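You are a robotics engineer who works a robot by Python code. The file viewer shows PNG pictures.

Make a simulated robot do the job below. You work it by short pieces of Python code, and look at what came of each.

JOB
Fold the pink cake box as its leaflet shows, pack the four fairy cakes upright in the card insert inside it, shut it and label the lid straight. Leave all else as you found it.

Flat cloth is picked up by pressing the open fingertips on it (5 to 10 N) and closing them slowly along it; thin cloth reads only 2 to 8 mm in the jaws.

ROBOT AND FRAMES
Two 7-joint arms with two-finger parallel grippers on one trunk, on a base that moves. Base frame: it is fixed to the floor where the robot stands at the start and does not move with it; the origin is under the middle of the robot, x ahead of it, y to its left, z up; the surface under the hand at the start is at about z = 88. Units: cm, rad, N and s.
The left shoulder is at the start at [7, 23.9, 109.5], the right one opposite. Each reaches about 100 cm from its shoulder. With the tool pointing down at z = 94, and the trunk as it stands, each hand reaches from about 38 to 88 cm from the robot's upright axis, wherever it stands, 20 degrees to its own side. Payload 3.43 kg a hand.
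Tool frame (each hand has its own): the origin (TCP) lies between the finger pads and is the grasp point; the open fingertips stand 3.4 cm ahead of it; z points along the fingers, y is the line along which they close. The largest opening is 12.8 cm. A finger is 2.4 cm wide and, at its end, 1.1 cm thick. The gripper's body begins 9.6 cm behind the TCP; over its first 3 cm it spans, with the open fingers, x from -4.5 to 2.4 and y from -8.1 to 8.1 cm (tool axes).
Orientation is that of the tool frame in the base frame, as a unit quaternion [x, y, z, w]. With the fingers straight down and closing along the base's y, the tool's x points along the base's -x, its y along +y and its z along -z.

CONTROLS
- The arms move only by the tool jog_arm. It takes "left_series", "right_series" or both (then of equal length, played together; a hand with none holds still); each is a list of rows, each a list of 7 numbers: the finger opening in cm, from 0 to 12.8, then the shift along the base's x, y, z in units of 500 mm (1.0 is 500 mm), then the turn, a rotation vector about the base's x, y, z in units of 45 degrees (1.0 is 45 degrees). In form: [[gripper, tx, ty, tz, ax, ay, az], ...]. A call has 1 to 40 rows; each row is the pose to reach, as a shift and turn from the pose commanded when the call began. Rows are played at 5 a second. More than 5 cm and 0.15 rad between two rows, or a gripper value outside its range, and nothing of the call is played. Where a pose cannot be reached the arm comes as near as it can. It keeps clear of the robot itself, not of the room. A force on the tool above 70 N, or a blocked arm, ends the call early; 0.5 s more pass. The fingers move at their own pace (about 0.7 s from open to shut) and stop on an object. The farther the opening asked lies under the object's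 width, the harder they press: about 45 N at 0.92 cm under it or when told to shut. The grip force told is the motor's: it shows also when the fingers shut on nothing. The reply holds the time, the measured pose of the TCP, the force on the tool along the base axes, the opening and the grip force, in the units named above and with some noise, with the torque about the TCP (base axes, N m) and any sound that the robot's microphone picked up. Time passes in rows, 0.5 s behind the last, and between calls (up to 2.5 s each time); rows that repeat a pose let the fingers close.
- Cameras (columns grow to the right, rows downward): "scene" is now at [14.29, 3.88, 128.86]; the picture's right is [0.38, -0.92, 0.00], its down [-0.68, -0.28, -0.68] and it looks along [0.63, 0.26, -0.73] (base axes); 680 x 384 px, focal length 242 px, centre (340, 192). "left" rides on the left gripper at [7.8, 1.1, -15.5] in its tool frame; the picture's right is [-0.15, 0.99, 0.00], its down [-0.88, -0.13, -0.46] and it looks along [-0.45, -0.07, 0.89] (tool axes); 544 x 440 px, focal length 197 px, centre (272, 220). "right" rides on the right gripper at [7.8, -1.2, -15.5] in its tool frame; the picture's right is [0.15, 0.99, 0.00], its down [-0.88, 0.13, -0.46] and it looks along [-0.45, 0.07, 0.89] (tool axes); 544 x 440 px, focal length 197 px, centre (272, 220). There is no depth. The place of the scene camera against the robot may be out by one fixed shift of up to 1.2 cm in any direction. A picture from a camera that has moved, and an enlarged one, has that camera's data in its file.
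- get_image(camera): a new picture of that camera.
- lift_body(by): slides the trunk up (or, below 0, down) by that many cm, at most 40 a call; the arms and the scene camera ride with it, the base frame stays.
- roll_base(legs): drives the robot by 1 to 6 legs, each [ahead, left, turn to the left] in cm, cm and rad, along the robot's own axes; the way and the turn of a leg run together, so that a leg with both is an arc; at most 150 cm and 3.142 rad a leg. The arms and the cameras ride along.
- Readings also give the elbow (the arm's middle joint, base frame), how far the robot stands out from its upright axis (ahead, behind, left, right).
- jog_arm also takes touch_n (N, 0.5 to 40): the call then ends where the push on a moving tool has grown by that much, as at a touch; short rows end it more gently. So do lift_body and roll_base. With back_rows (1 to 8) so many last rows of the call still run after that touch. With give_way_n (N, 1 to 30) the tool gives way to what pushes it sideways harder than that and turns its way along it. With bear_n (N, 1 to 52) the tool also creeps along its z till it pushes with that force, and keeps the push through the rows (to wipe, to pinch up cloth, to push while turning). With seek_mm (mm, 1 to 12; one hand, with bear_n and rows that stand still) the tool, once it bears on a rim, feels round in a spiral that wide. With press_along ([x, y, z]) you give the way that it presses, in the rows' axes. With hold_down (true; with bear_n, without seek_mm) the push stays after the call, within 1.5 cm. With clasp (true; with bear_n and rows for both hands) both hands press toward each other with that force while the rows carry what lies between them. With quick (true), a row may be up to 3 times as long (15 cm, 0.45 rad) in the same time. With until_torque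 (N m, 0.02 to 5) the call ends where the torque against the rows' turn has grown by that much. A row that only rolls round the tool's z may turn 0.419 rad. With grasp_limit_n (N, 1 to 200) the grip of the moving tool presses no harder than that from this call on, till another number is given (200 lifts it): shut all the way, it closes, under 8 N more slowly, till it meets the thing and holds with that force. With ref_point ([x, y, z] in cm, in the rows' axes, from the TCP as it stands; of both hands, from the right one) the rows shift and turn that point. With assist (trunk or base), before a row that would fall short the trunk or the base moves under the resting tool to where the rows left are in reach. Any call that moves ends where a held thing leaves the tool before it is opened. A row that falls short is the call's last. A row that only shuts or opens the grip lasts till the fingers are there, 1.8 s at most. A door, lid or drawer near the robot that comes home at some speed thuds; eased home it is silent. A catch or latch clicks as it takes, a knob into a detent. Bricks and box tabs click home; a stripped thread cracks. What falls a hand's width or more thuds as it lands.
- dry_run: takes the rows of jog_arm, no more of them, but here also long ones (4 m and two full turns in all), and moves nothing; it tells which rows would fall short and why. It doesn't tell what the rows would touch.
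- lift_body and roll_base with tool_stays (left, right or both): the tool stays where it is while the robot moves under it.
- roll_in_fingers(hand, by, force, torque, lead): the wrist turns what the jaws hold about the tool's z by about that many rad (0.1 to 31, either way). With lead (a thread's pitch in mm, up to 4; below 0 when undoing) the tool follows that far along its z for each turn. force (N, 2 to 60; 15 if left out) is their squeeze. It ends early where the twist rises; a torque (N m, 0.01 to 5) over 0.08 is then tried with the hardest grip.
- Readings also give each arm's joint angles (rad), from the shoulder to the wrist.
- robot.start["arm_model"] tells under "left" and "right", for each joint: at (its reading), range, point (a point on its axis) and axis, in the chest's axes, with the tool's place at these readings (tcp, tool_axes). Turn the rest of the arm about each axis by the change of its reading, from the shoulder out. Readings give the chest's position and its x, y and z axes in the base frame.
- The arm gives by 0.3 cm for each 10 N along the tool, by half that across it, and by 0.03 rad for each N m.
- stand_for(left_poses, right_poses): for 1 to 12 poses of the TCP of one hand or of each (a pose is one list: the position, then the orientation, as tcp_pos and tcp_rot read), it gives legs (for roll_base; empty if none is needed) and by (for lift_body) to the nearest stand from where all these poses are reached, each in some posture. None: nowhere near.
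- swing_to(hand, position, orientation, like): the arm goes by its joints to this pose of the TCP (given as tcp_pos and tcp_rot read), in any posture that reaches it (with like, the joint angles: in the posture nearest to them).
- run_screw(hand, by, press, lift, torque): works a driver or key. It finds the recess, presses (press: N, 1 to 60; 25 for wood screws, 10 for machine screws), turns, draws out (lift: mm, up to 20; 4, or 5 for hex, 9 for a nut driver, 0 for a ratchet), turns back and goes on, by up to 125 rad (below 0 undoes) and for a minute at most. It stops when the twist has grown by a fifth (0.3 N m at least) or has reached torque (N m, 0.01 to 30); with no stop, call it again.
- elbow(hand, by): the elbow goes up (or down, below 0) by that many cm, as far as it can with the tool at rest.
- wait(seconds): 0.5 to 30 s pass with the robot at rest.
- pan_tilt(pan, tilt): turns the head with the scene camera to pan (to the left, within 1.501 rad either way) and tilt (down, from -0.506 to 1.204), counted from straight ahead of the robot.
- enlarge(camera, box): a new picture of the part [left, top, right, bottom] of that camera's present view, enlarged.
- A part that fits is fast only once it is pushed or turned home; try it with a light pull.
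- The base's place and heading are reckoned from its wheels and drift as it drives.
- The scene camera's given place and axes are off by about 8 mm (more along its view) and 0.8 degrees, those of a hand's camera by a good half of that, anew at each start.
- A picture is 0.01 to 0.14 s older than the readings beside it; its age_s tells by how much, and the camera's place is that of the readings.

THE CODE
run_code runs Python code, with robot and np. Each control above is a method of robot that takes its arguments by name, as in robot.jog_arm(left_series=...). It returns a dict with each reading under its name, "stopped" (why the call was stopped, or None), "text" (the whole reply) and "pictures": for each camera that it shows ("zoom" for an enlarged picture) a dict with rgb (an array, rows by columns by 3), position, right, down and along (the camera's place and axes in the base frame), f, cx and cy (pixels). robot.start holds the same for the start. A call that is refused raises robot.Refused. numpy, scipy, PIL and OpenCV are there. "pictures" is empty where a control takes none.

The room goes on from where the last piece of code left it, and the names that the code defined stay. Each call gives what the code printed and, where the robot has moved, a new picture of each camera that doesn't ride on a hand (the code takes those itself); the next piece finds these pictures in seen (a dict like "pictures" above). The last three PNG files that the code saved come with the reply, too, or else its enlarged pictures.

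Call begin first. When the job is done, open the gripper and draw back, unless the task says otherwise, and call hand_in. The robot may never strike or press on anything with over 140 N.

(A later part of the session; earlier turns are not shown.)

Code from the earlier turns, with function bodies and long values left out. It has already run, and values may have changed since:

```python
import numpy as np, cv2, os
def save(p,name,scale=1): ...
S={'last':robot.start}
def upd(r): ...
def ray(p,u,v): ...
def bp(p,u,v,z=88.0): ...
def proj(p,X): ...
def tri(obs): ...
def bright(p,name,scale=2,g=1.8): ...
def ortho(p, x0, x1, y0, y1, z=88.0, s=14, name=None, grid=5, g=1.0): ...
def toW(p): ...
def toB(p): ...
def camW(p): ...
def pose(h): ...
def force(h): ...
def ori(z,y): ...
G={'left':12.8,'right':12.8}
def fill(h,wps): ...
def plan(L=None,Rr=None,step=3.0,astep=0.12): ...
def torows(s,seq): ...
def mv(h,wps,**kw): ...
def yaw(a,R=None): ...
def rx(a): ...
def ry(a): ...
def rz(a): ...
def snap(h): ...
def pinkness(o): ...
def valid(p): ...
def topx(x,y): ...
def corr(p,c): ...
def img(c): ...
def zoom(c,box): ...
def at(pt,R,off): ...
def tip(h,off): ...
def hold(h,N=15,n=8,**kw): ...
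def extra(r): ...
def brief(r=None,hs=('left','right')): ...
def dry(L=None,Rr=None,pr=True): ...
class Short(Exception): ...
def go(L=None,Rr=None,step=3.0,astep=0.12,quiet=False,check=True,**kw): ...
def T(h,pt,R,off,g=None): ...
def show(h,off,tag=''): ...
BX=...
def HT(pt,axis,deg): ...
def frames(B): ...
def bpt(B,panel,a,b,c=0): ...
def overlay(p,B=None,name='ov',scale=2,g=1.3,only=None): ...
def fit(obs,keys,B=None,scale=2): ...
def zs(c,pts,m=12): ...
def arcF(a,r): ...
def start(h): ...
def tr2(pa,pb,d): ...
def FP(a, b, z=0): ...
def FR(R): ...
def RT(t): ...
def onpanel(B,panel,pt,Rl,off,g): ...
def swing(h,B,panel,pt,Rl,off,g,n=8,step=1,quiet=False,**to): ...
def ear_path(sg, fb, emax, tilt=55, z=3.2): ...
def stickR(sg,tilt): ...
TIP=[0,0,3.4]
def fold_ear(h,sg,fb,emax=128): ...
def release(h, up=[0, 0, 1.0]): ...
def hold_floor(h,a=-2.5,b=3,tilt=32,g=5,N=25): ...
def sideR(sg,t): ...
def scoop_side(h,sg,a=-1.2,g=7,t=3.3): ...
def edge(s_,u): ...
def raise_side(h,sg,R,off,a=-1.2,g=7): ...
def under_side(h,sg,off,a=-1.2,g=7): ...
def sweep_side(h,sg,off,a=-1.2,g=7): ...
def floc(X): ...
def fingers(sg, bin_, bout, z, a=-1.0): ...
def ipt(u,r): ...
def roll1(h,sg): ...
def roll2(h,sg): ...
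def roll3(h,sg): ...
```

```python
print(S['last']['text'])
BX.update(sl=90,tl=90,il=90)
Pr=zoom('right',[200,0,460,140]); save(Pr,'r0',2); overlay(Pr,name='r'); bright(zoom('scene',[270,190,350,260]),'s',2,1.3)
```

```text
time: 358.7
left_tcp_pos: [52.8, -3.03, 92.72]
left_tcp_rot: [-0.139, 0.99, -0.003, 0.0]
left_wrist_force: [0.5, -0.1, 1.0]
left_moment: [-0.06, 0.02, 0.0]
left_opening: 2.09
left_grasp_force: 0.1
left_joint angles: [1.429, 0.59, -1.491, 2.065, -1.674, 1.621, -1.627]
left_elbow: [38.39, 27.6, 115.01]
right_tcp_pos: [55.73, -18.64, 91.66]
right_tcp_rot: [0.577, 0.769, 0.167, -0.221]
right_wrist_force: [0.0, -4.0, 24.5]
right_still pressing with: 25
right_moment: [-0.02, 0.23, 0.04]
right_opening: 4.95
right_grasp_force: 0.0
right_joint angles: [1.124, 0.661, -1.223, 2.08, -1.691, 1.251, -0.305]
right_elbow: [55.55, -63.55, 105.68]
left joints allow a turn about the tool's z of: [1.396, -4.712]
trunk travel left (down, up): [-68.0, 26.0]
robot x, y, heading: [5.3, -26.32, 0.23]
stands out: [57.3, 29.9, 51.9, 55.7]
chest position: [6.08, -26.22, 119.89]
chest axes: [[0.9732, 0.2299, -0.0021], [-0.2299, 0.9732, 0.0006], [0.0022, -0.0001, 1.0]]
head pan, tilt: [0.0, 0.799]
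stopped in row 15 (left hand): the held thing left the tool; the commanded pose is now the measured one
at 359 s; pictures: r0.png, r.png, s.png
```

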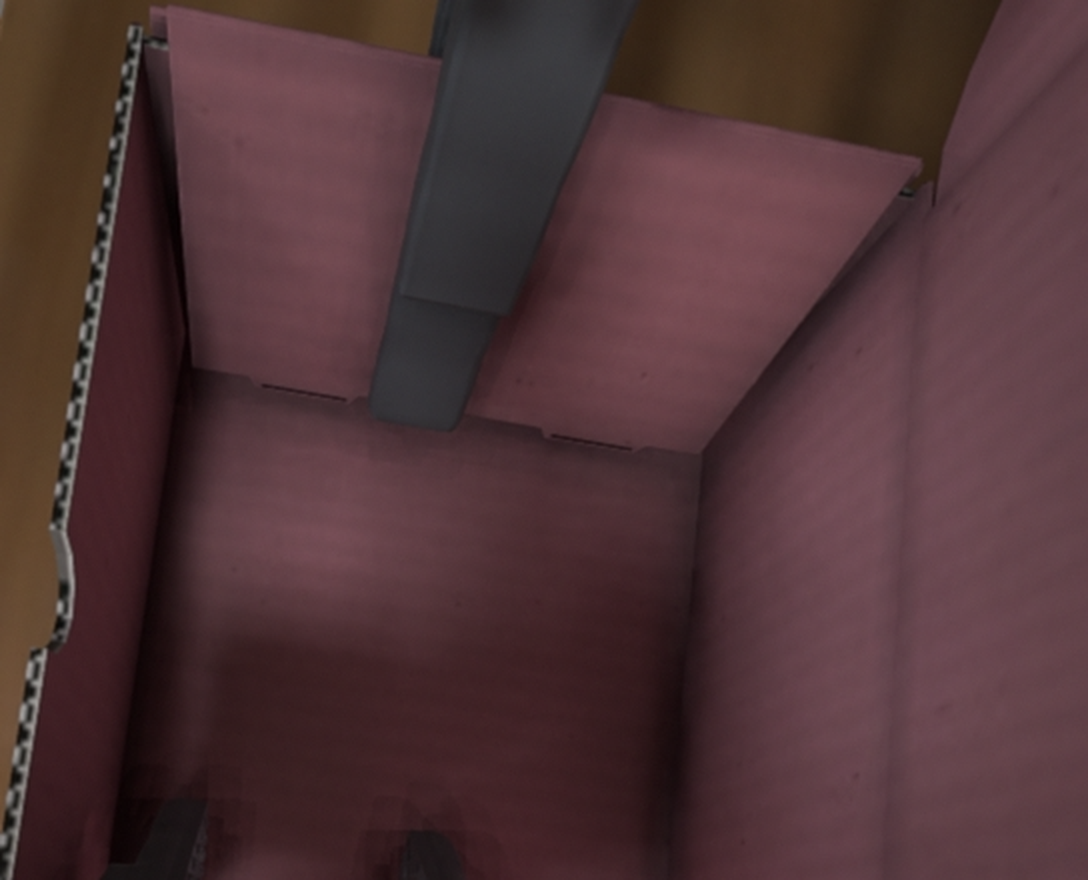

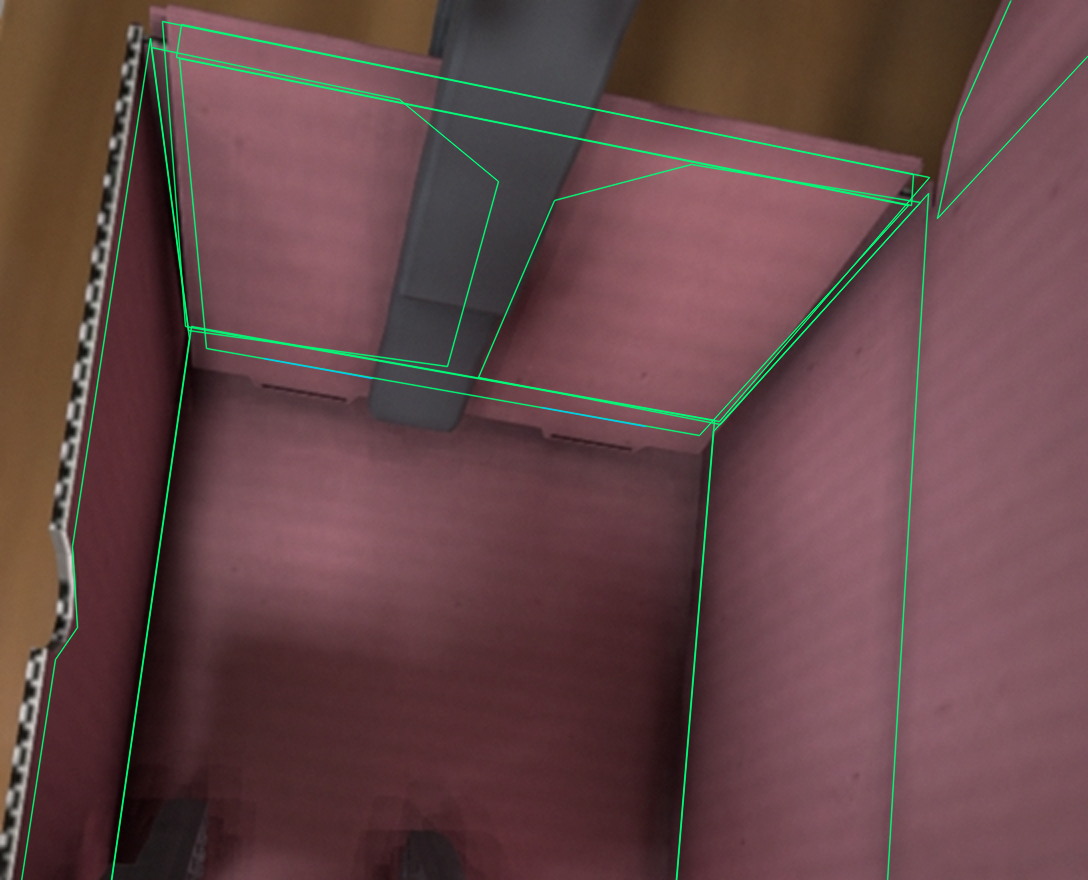

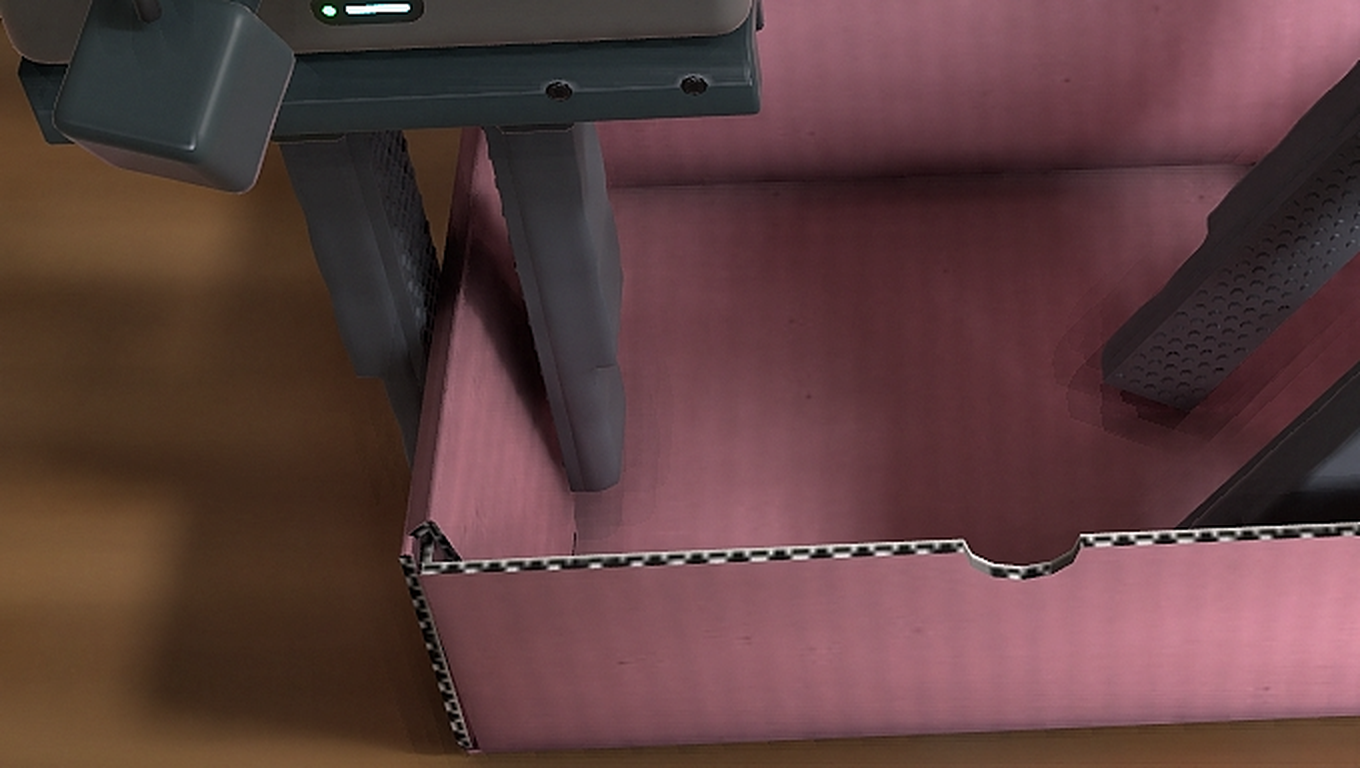

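```python
def gos(h,W,**kw):
    try: return mv(h,W,**kw)
    except Short:
        if 'left the tool' in (S['last']['stopped'] or ''): G[h]=S['last'][h+'_opening']; return S['last']
        raise
G['left']=2.09
gos('left',[fingers(1,10.2,11.87,1.3),fingers(1,10.5,11.85,1.3),fingers(1,10.8,11.8,1.3)]+[fingers(1,10.9,11.7,1.3)]*3,step=0.25)
print(S['last']['text'][-300:])
Pr=zoom('right',[200,0,460,140]); save(Pr,'r0',2); bright(zoom('scene',[270,190,350,260]),'s',2,1.3)
```

```text
left p [51.04  3.28  4.69] y [-0.05  1.   -0.  ] z [-0. -0. -1.] F [-0.4  0.6  0.7] M [ 0.08  0.01 -0.01] op 0.89 gf 14.1 j [1.4, 0.6, -1.5, 2.1, -1.7, 1.6, -1.6]
e tool's z of: [1.396, -4.712]
trunk travel left (down, up): [-68.0, 26.0]
robot x, y, heading: [5.3, -26.32, 0.23]
stands out: [57.3, 29.9, 52.2, 55.7]
chest position: [6.06, -26.21, 119.9]
chest axes: [[0.9732, 0.23, -0.002], [-0.23, 0.9732, 0.0005], [0.002, 0.0, 1.0]]
head pan, tilt: [0.0, 0.799]
at 361 s; pictures: scene, r0.png, s.png
```

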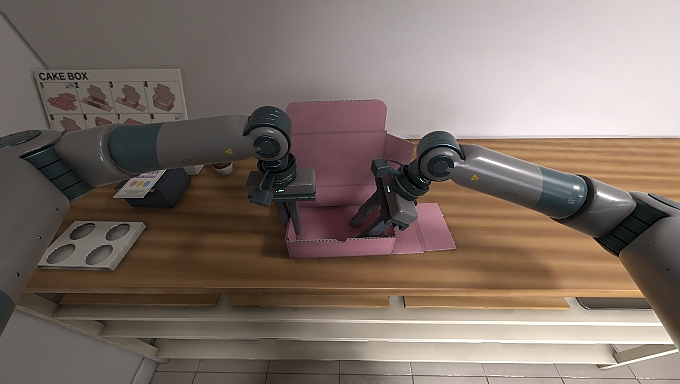

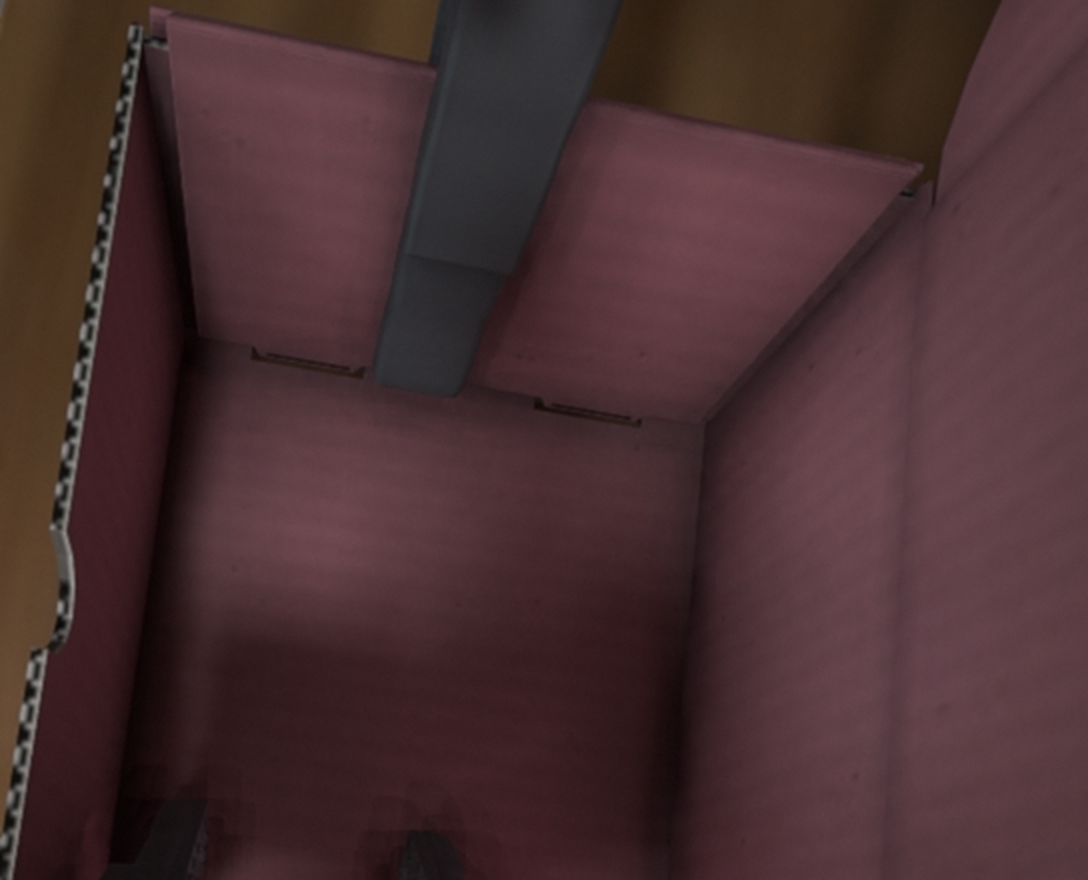

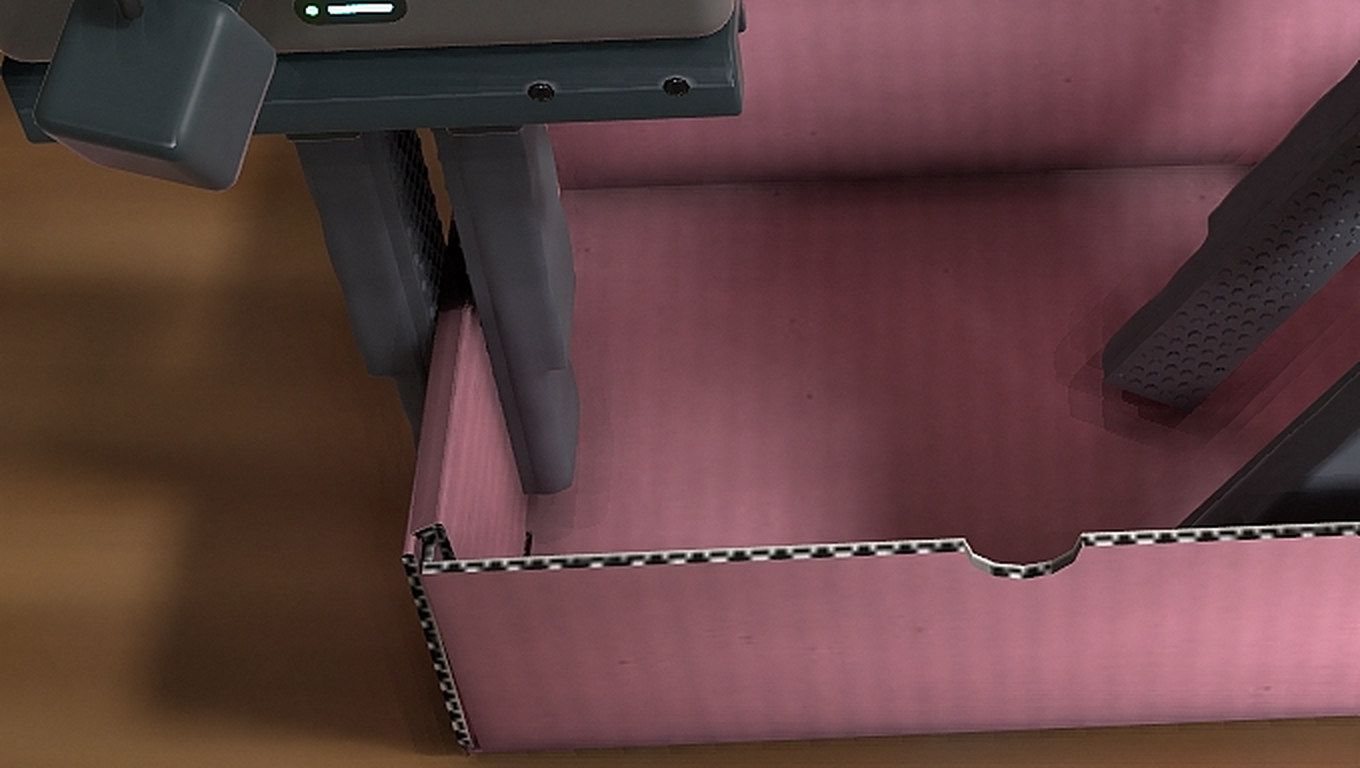

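```python
gos('left',[fingers(1,10.9,11.7,0.8)]+[fingers(1,10.9,11.7,0.8)]*2,step=0.1)
print(S['last']['text'][-200:])
Pr=zoom('right',[200,0,460,140]); save(Pr,'r0',2); bright(zoom('scene',[270,190,350,260]),'s',2,1.3)
```

```text
left p [51.04  3.29  4.68] y [-0.04  1.    0.  ] z [-0.01  0.   -1.  ] F [-2.4  1.4 11.1] M [ 0.16  0.1  -0.02] op 0.82 gf 38.0 j [1.4, 0.6, -1.5, 2.1, -1.7, 1.6, -1.6]
.23]
stands out: [57.3, 29.9, 52.1, 55.7]
chest position: [6.02, -26.25, 119.84]
chest axes: [[0.9732, 0.2299, -0.0012], [-0.2299, 0.9732, 0.0004], [0.0013, -0.0001, 1.0]]
head pan, tilt: [0.0, 0.799]
at 362 s; pictures: scene, r0.png, s.png
```

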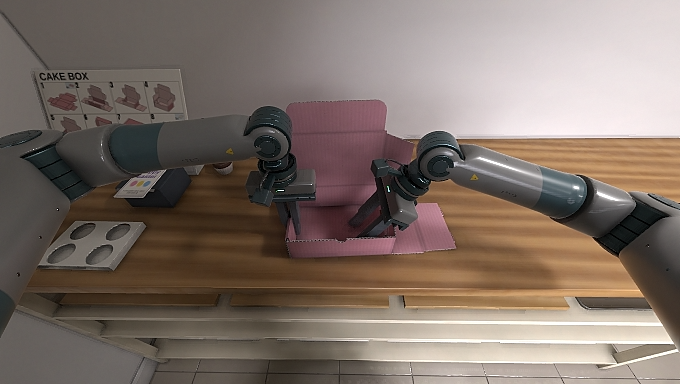

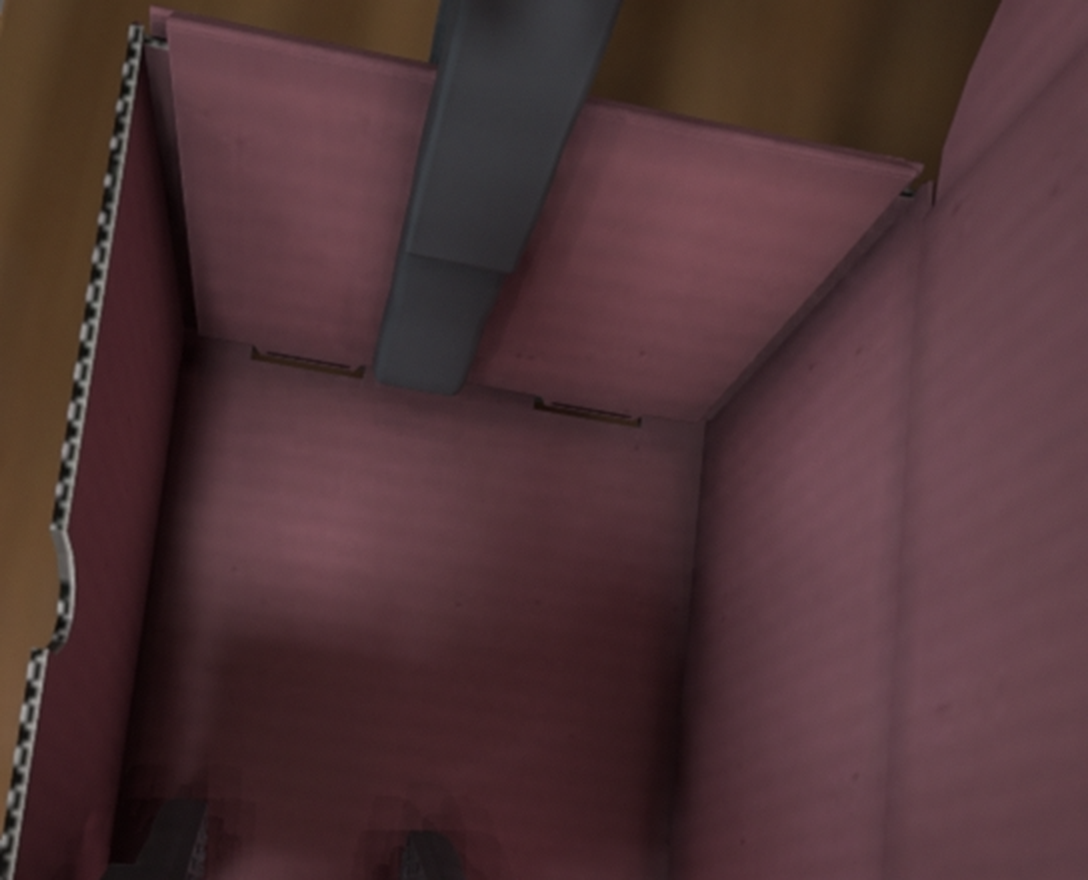

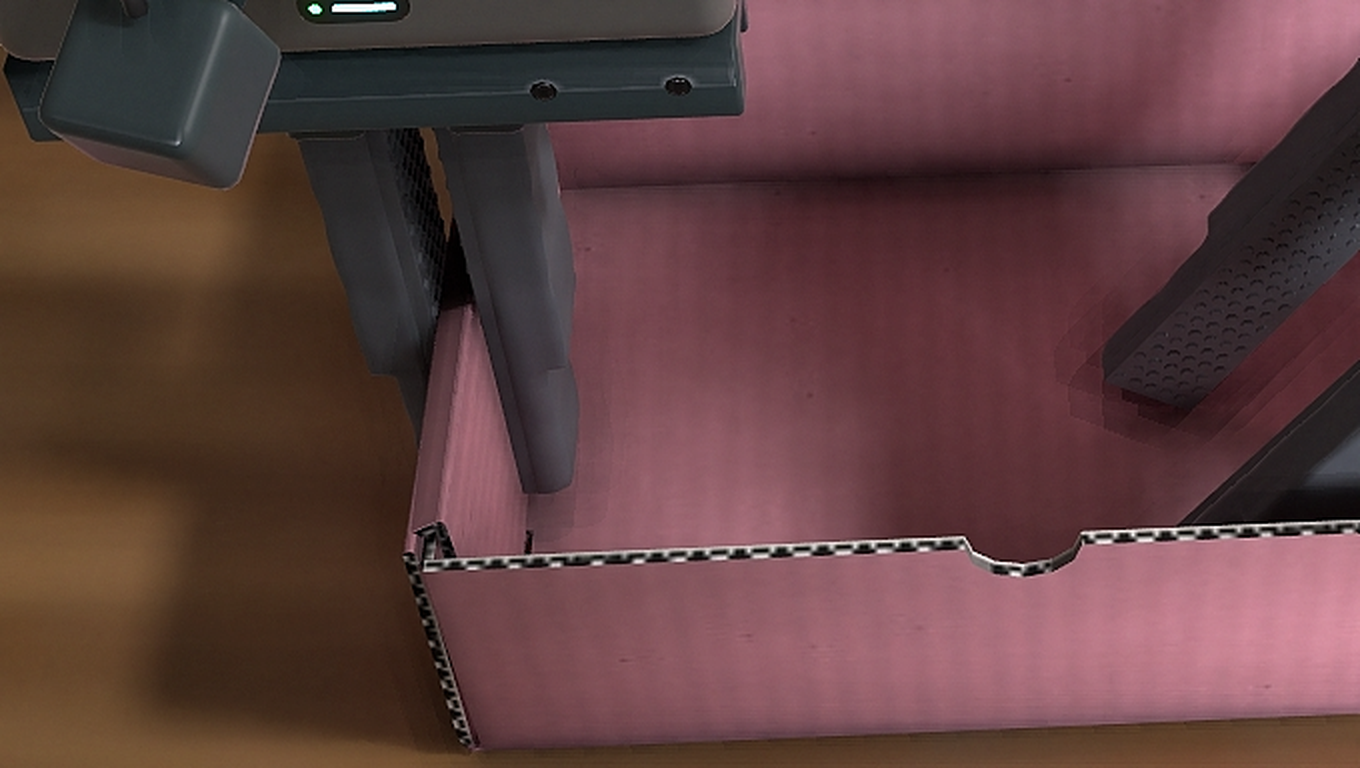

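```python
gos('left',[fingers(1,10.9,11.7,1.3),fingers(1,10.6,11.87,1.3),fingers(1,10.6,11.87,1.3)],step=0.15)
save(zoom('right',[245,35,385,85]),'r0',2)
gos('left',[fingers(1,9.9,11.87,1.3)]*3,step=0.15)
save(zoom('right',[245,35,385,85]),'r1',2)
bright(zoom('scene',[270,190,350,260]),'s',2,1.3)
```

```text
left p [51.1   3.19  4.8 ] y [-0.04  1.    0.  ] z [-0.01  0.   -1.  ] F [-0.1 -2.5 -1.3] M [-0.04 -0.   -0.01] op 1.32 gf 1.5 j [1.4, 0.6, -1.5, 2.1, -1.7, 1.6, -1.6]
left p [51.12  2.89  4.84] y [-0.04  1.    0.  ] z [-0.  0. -1.] F [-1.9 -1.2 -0.1] M [-0.04  0.04  0.  ] op 2.02 gf 0.6 j [1.4, 0.6, -1.5, 2.1, -1.7, 1.6, -1.6]
at 365 s; pictures: scene, r0.png, r1.png, s.png
```

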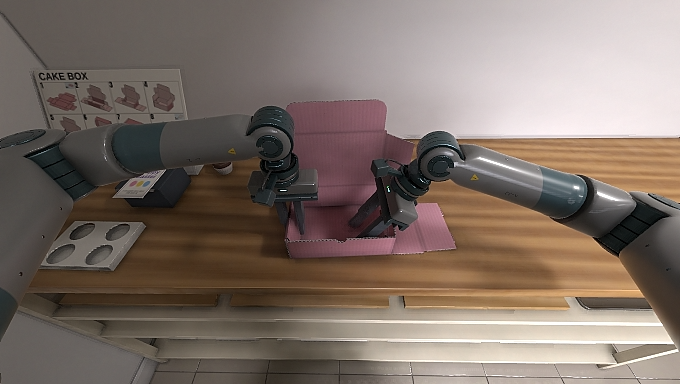

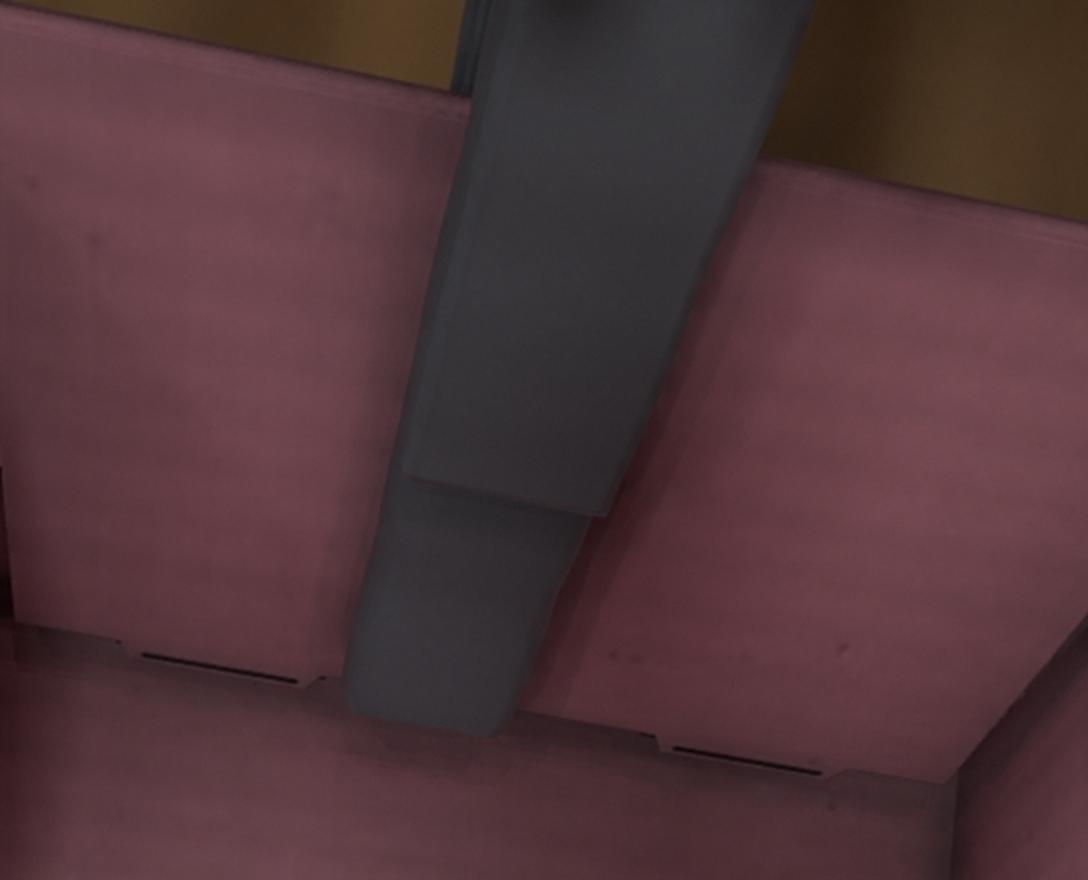

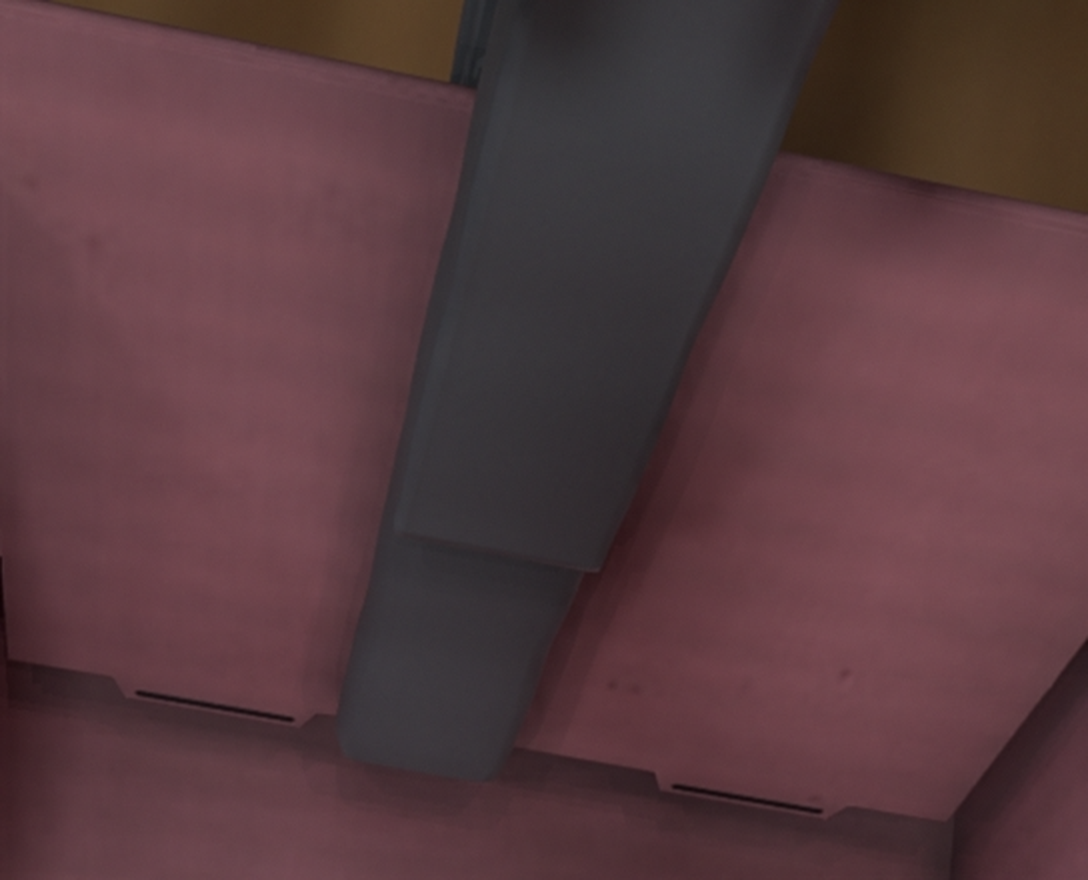

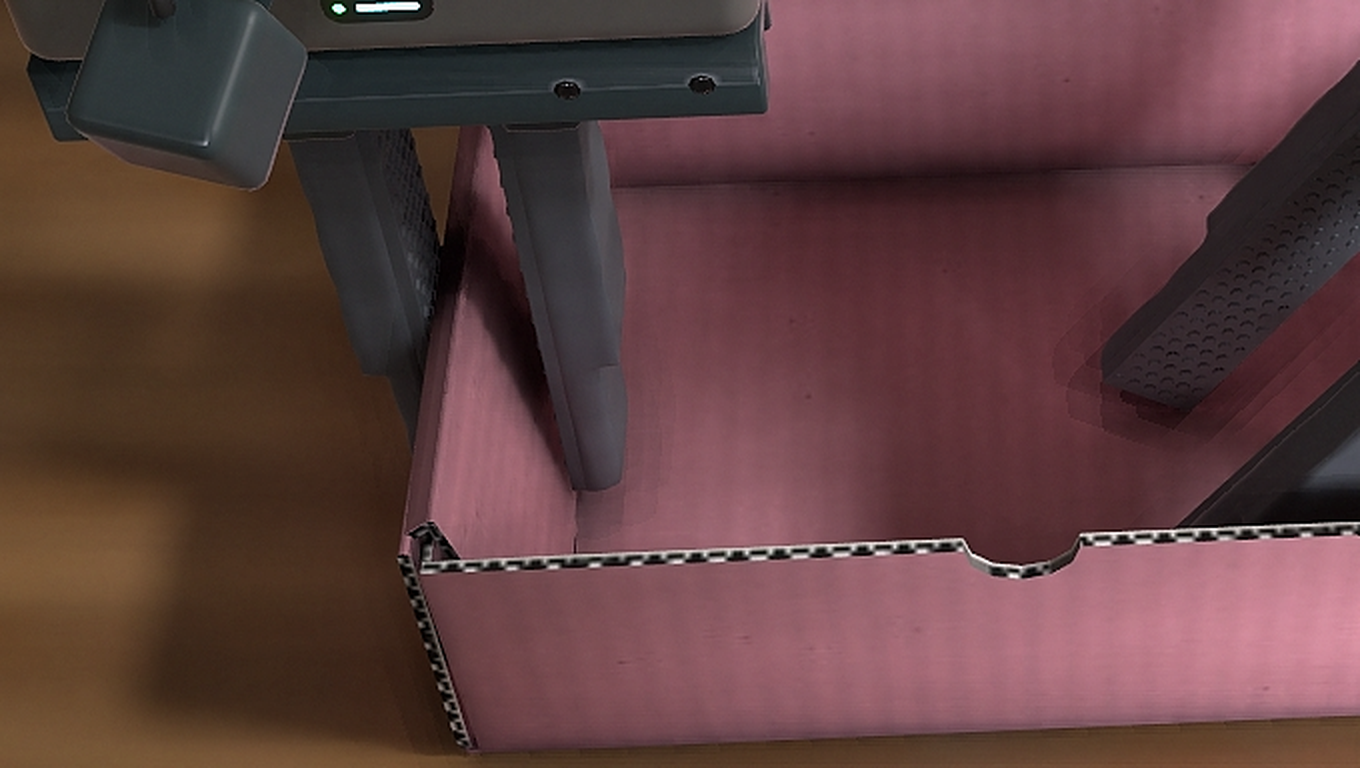

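```python
gos('left',[fingers(1,9.9,11.87,2.6)],step=0.4,quiet=True)
gos('left',[fingers(1,10.3,11.87,2.3),fingers(1,10.65,11.87,2.0),fingers(1,10.7,11.87,1.6),fingers(1,10.78,11.87,1.2),fingers(1,10.8,11.89,0.8)],step=0.12)
save(zoom('right',[245,35,385,85]),'r0',2)
bright(zoom('scene',[270,190,350,260]),'s',2,1.3)
```

```text
left p [51.    3.39  4.36] y [-0.05  1.   -0.  ] z [-0. -0. -1.] F [ 0.  -2.4  1.2] M [-0.03  0.05 -0.01] op 1.18 gf 1.2 j [1.4, 0.6, -1.5, 2.1, -1.7, 1.6, -1.6]
at 371 s; pictures: scene, r0.png, s.png
```

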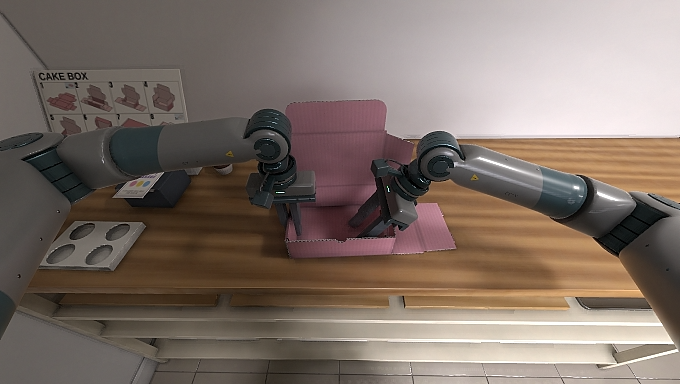

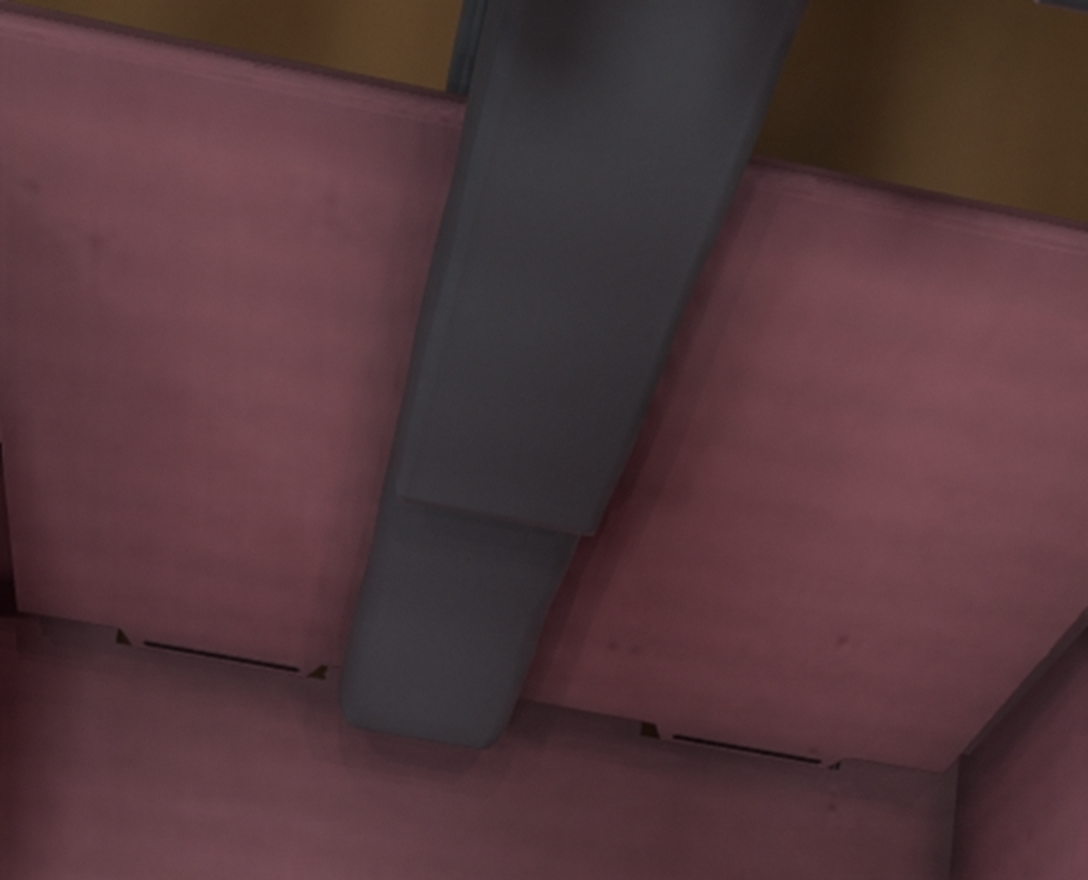

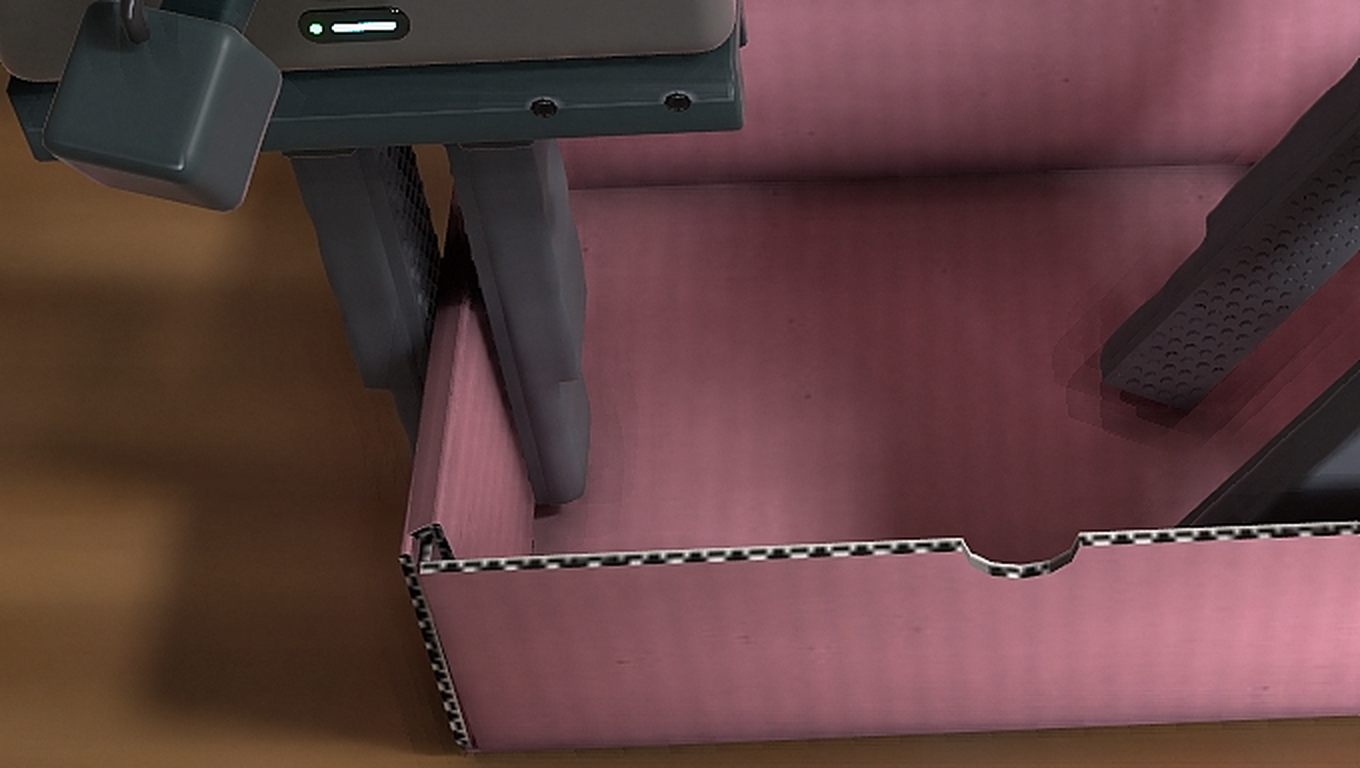

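```python
gos('left',[fingers(1,10.5,11.87,1.0),fingers(1,10.5,11.87,2.2)],step=0.4,quiet=True)
gos('left',[fingers(1,10.88,11.85,2.0)]*2+[fingers(1,10.88,11.85,0.8)],step=0.12)
save(zoom('right',[245,35,385,85]),'r0',2)
bright(zoom('scene',[270,190,350,260]),'s',2,1.3)
```

```text
left p [51.04  3.39  4.62] y [-0.04  1.    0.  ] z [ 0.  0. -1.] F [-0.5 -1.1  5.5] M [ 0.04 -0.02 -0.03] op 0.94 gf 5.7 j [1.4, 0.6, -1.5, 2.1, -1.7, 1.6, -1.6]
at 376 s; pictures: scene, r0.png, s.png
```

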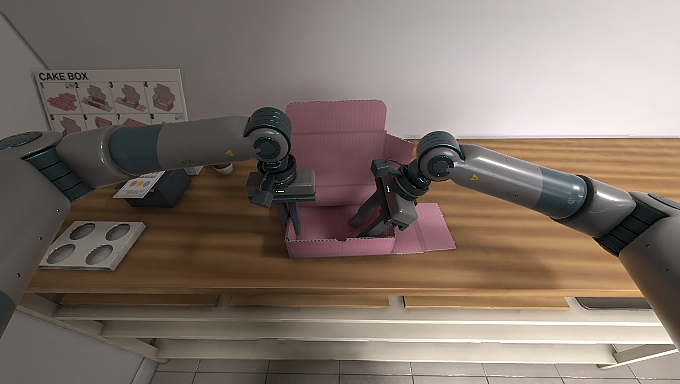

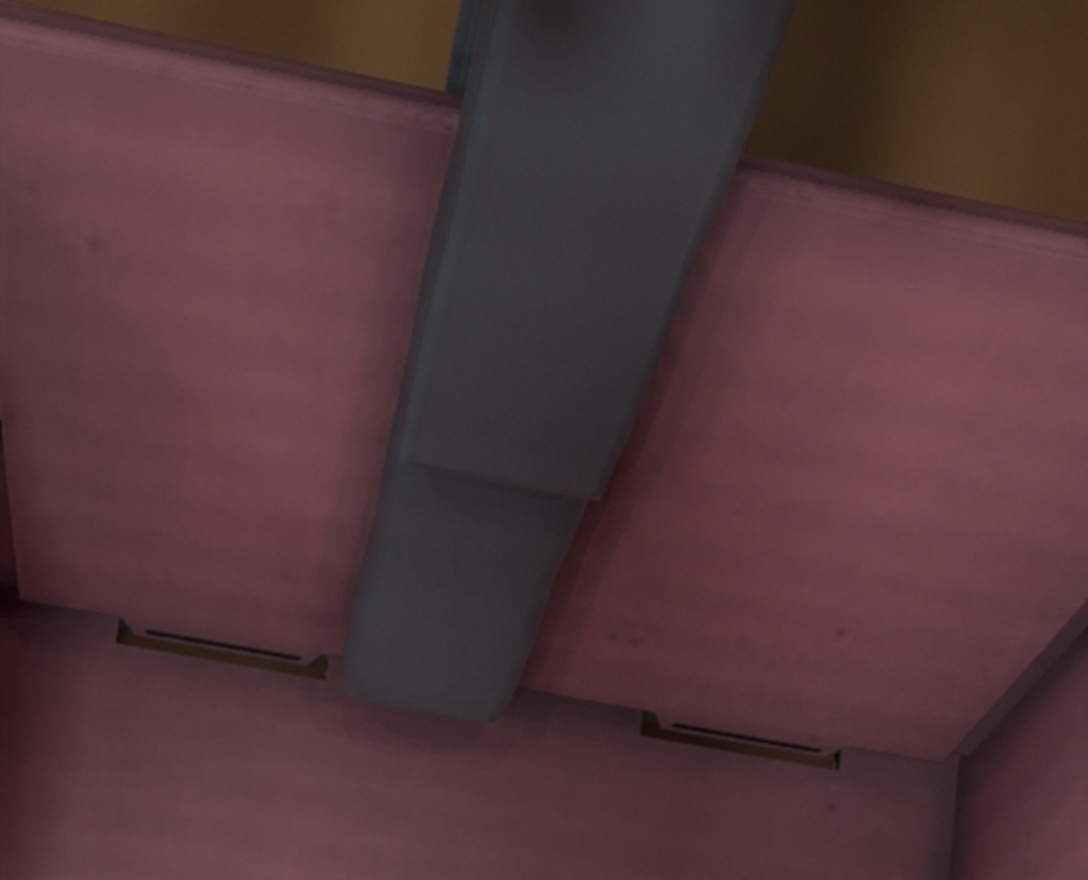

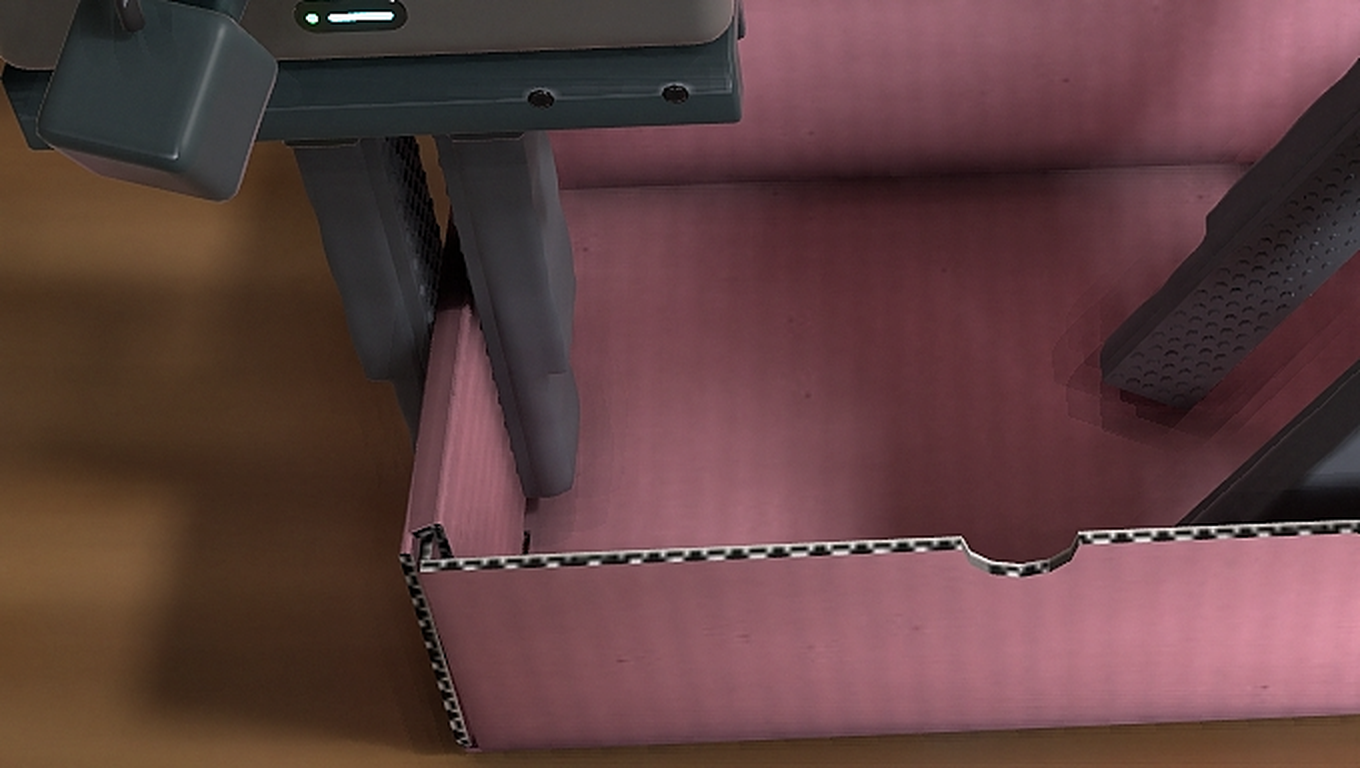

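```python
gos('left',[fingers(1,10.5,11.9,1.2)]*2+[fingers(1,10.8,11.84,1.2)]*3,step=0.2)
save(zoom('right',[245,35,385,85]),'r0',2)
release('right')
p,R=start('right'); go(Rr=[(p-R.apply([0,0,10]),R,5)],step=2,quiet=True)
Rp=stickR(-1,63)
go(Rr=[T('r',FP(-4.7,-3,13),Rp,TIP,0),T('r',FP(-4.7,7,10.5),Rp,TIP,0)],step=2)
overlay(img('right'),name='r'); overlay(zoom('scene',[240,160,420,262]),name='s')
```

```text
left p [51.13  3.38  4.71] y [-0.04  1.    0.  ] z [ 0.  0. -1.] F [ 0.2 -1.6 -1.4] M [-0.04 -0.    0.  ] op 1.05 gf 1.9 j [1.4, 0.6, -1.5, 2.1, -1.7, 1.6, -1.6]
right p [47.62 -3.9  11.99] y [1.   0.05 0.  ] z [-0.04  0.89 -0.45] F [-0.5 -0.6 -0.1] M [0.03 0.02 0.03] op 0.01 gf 32.4 j [1.0, 0.6, -1.1, 2.1, -1.6, 0.9, -0.4]
at 384 s; pictures: scene, r0.png, r.png, s.png
```

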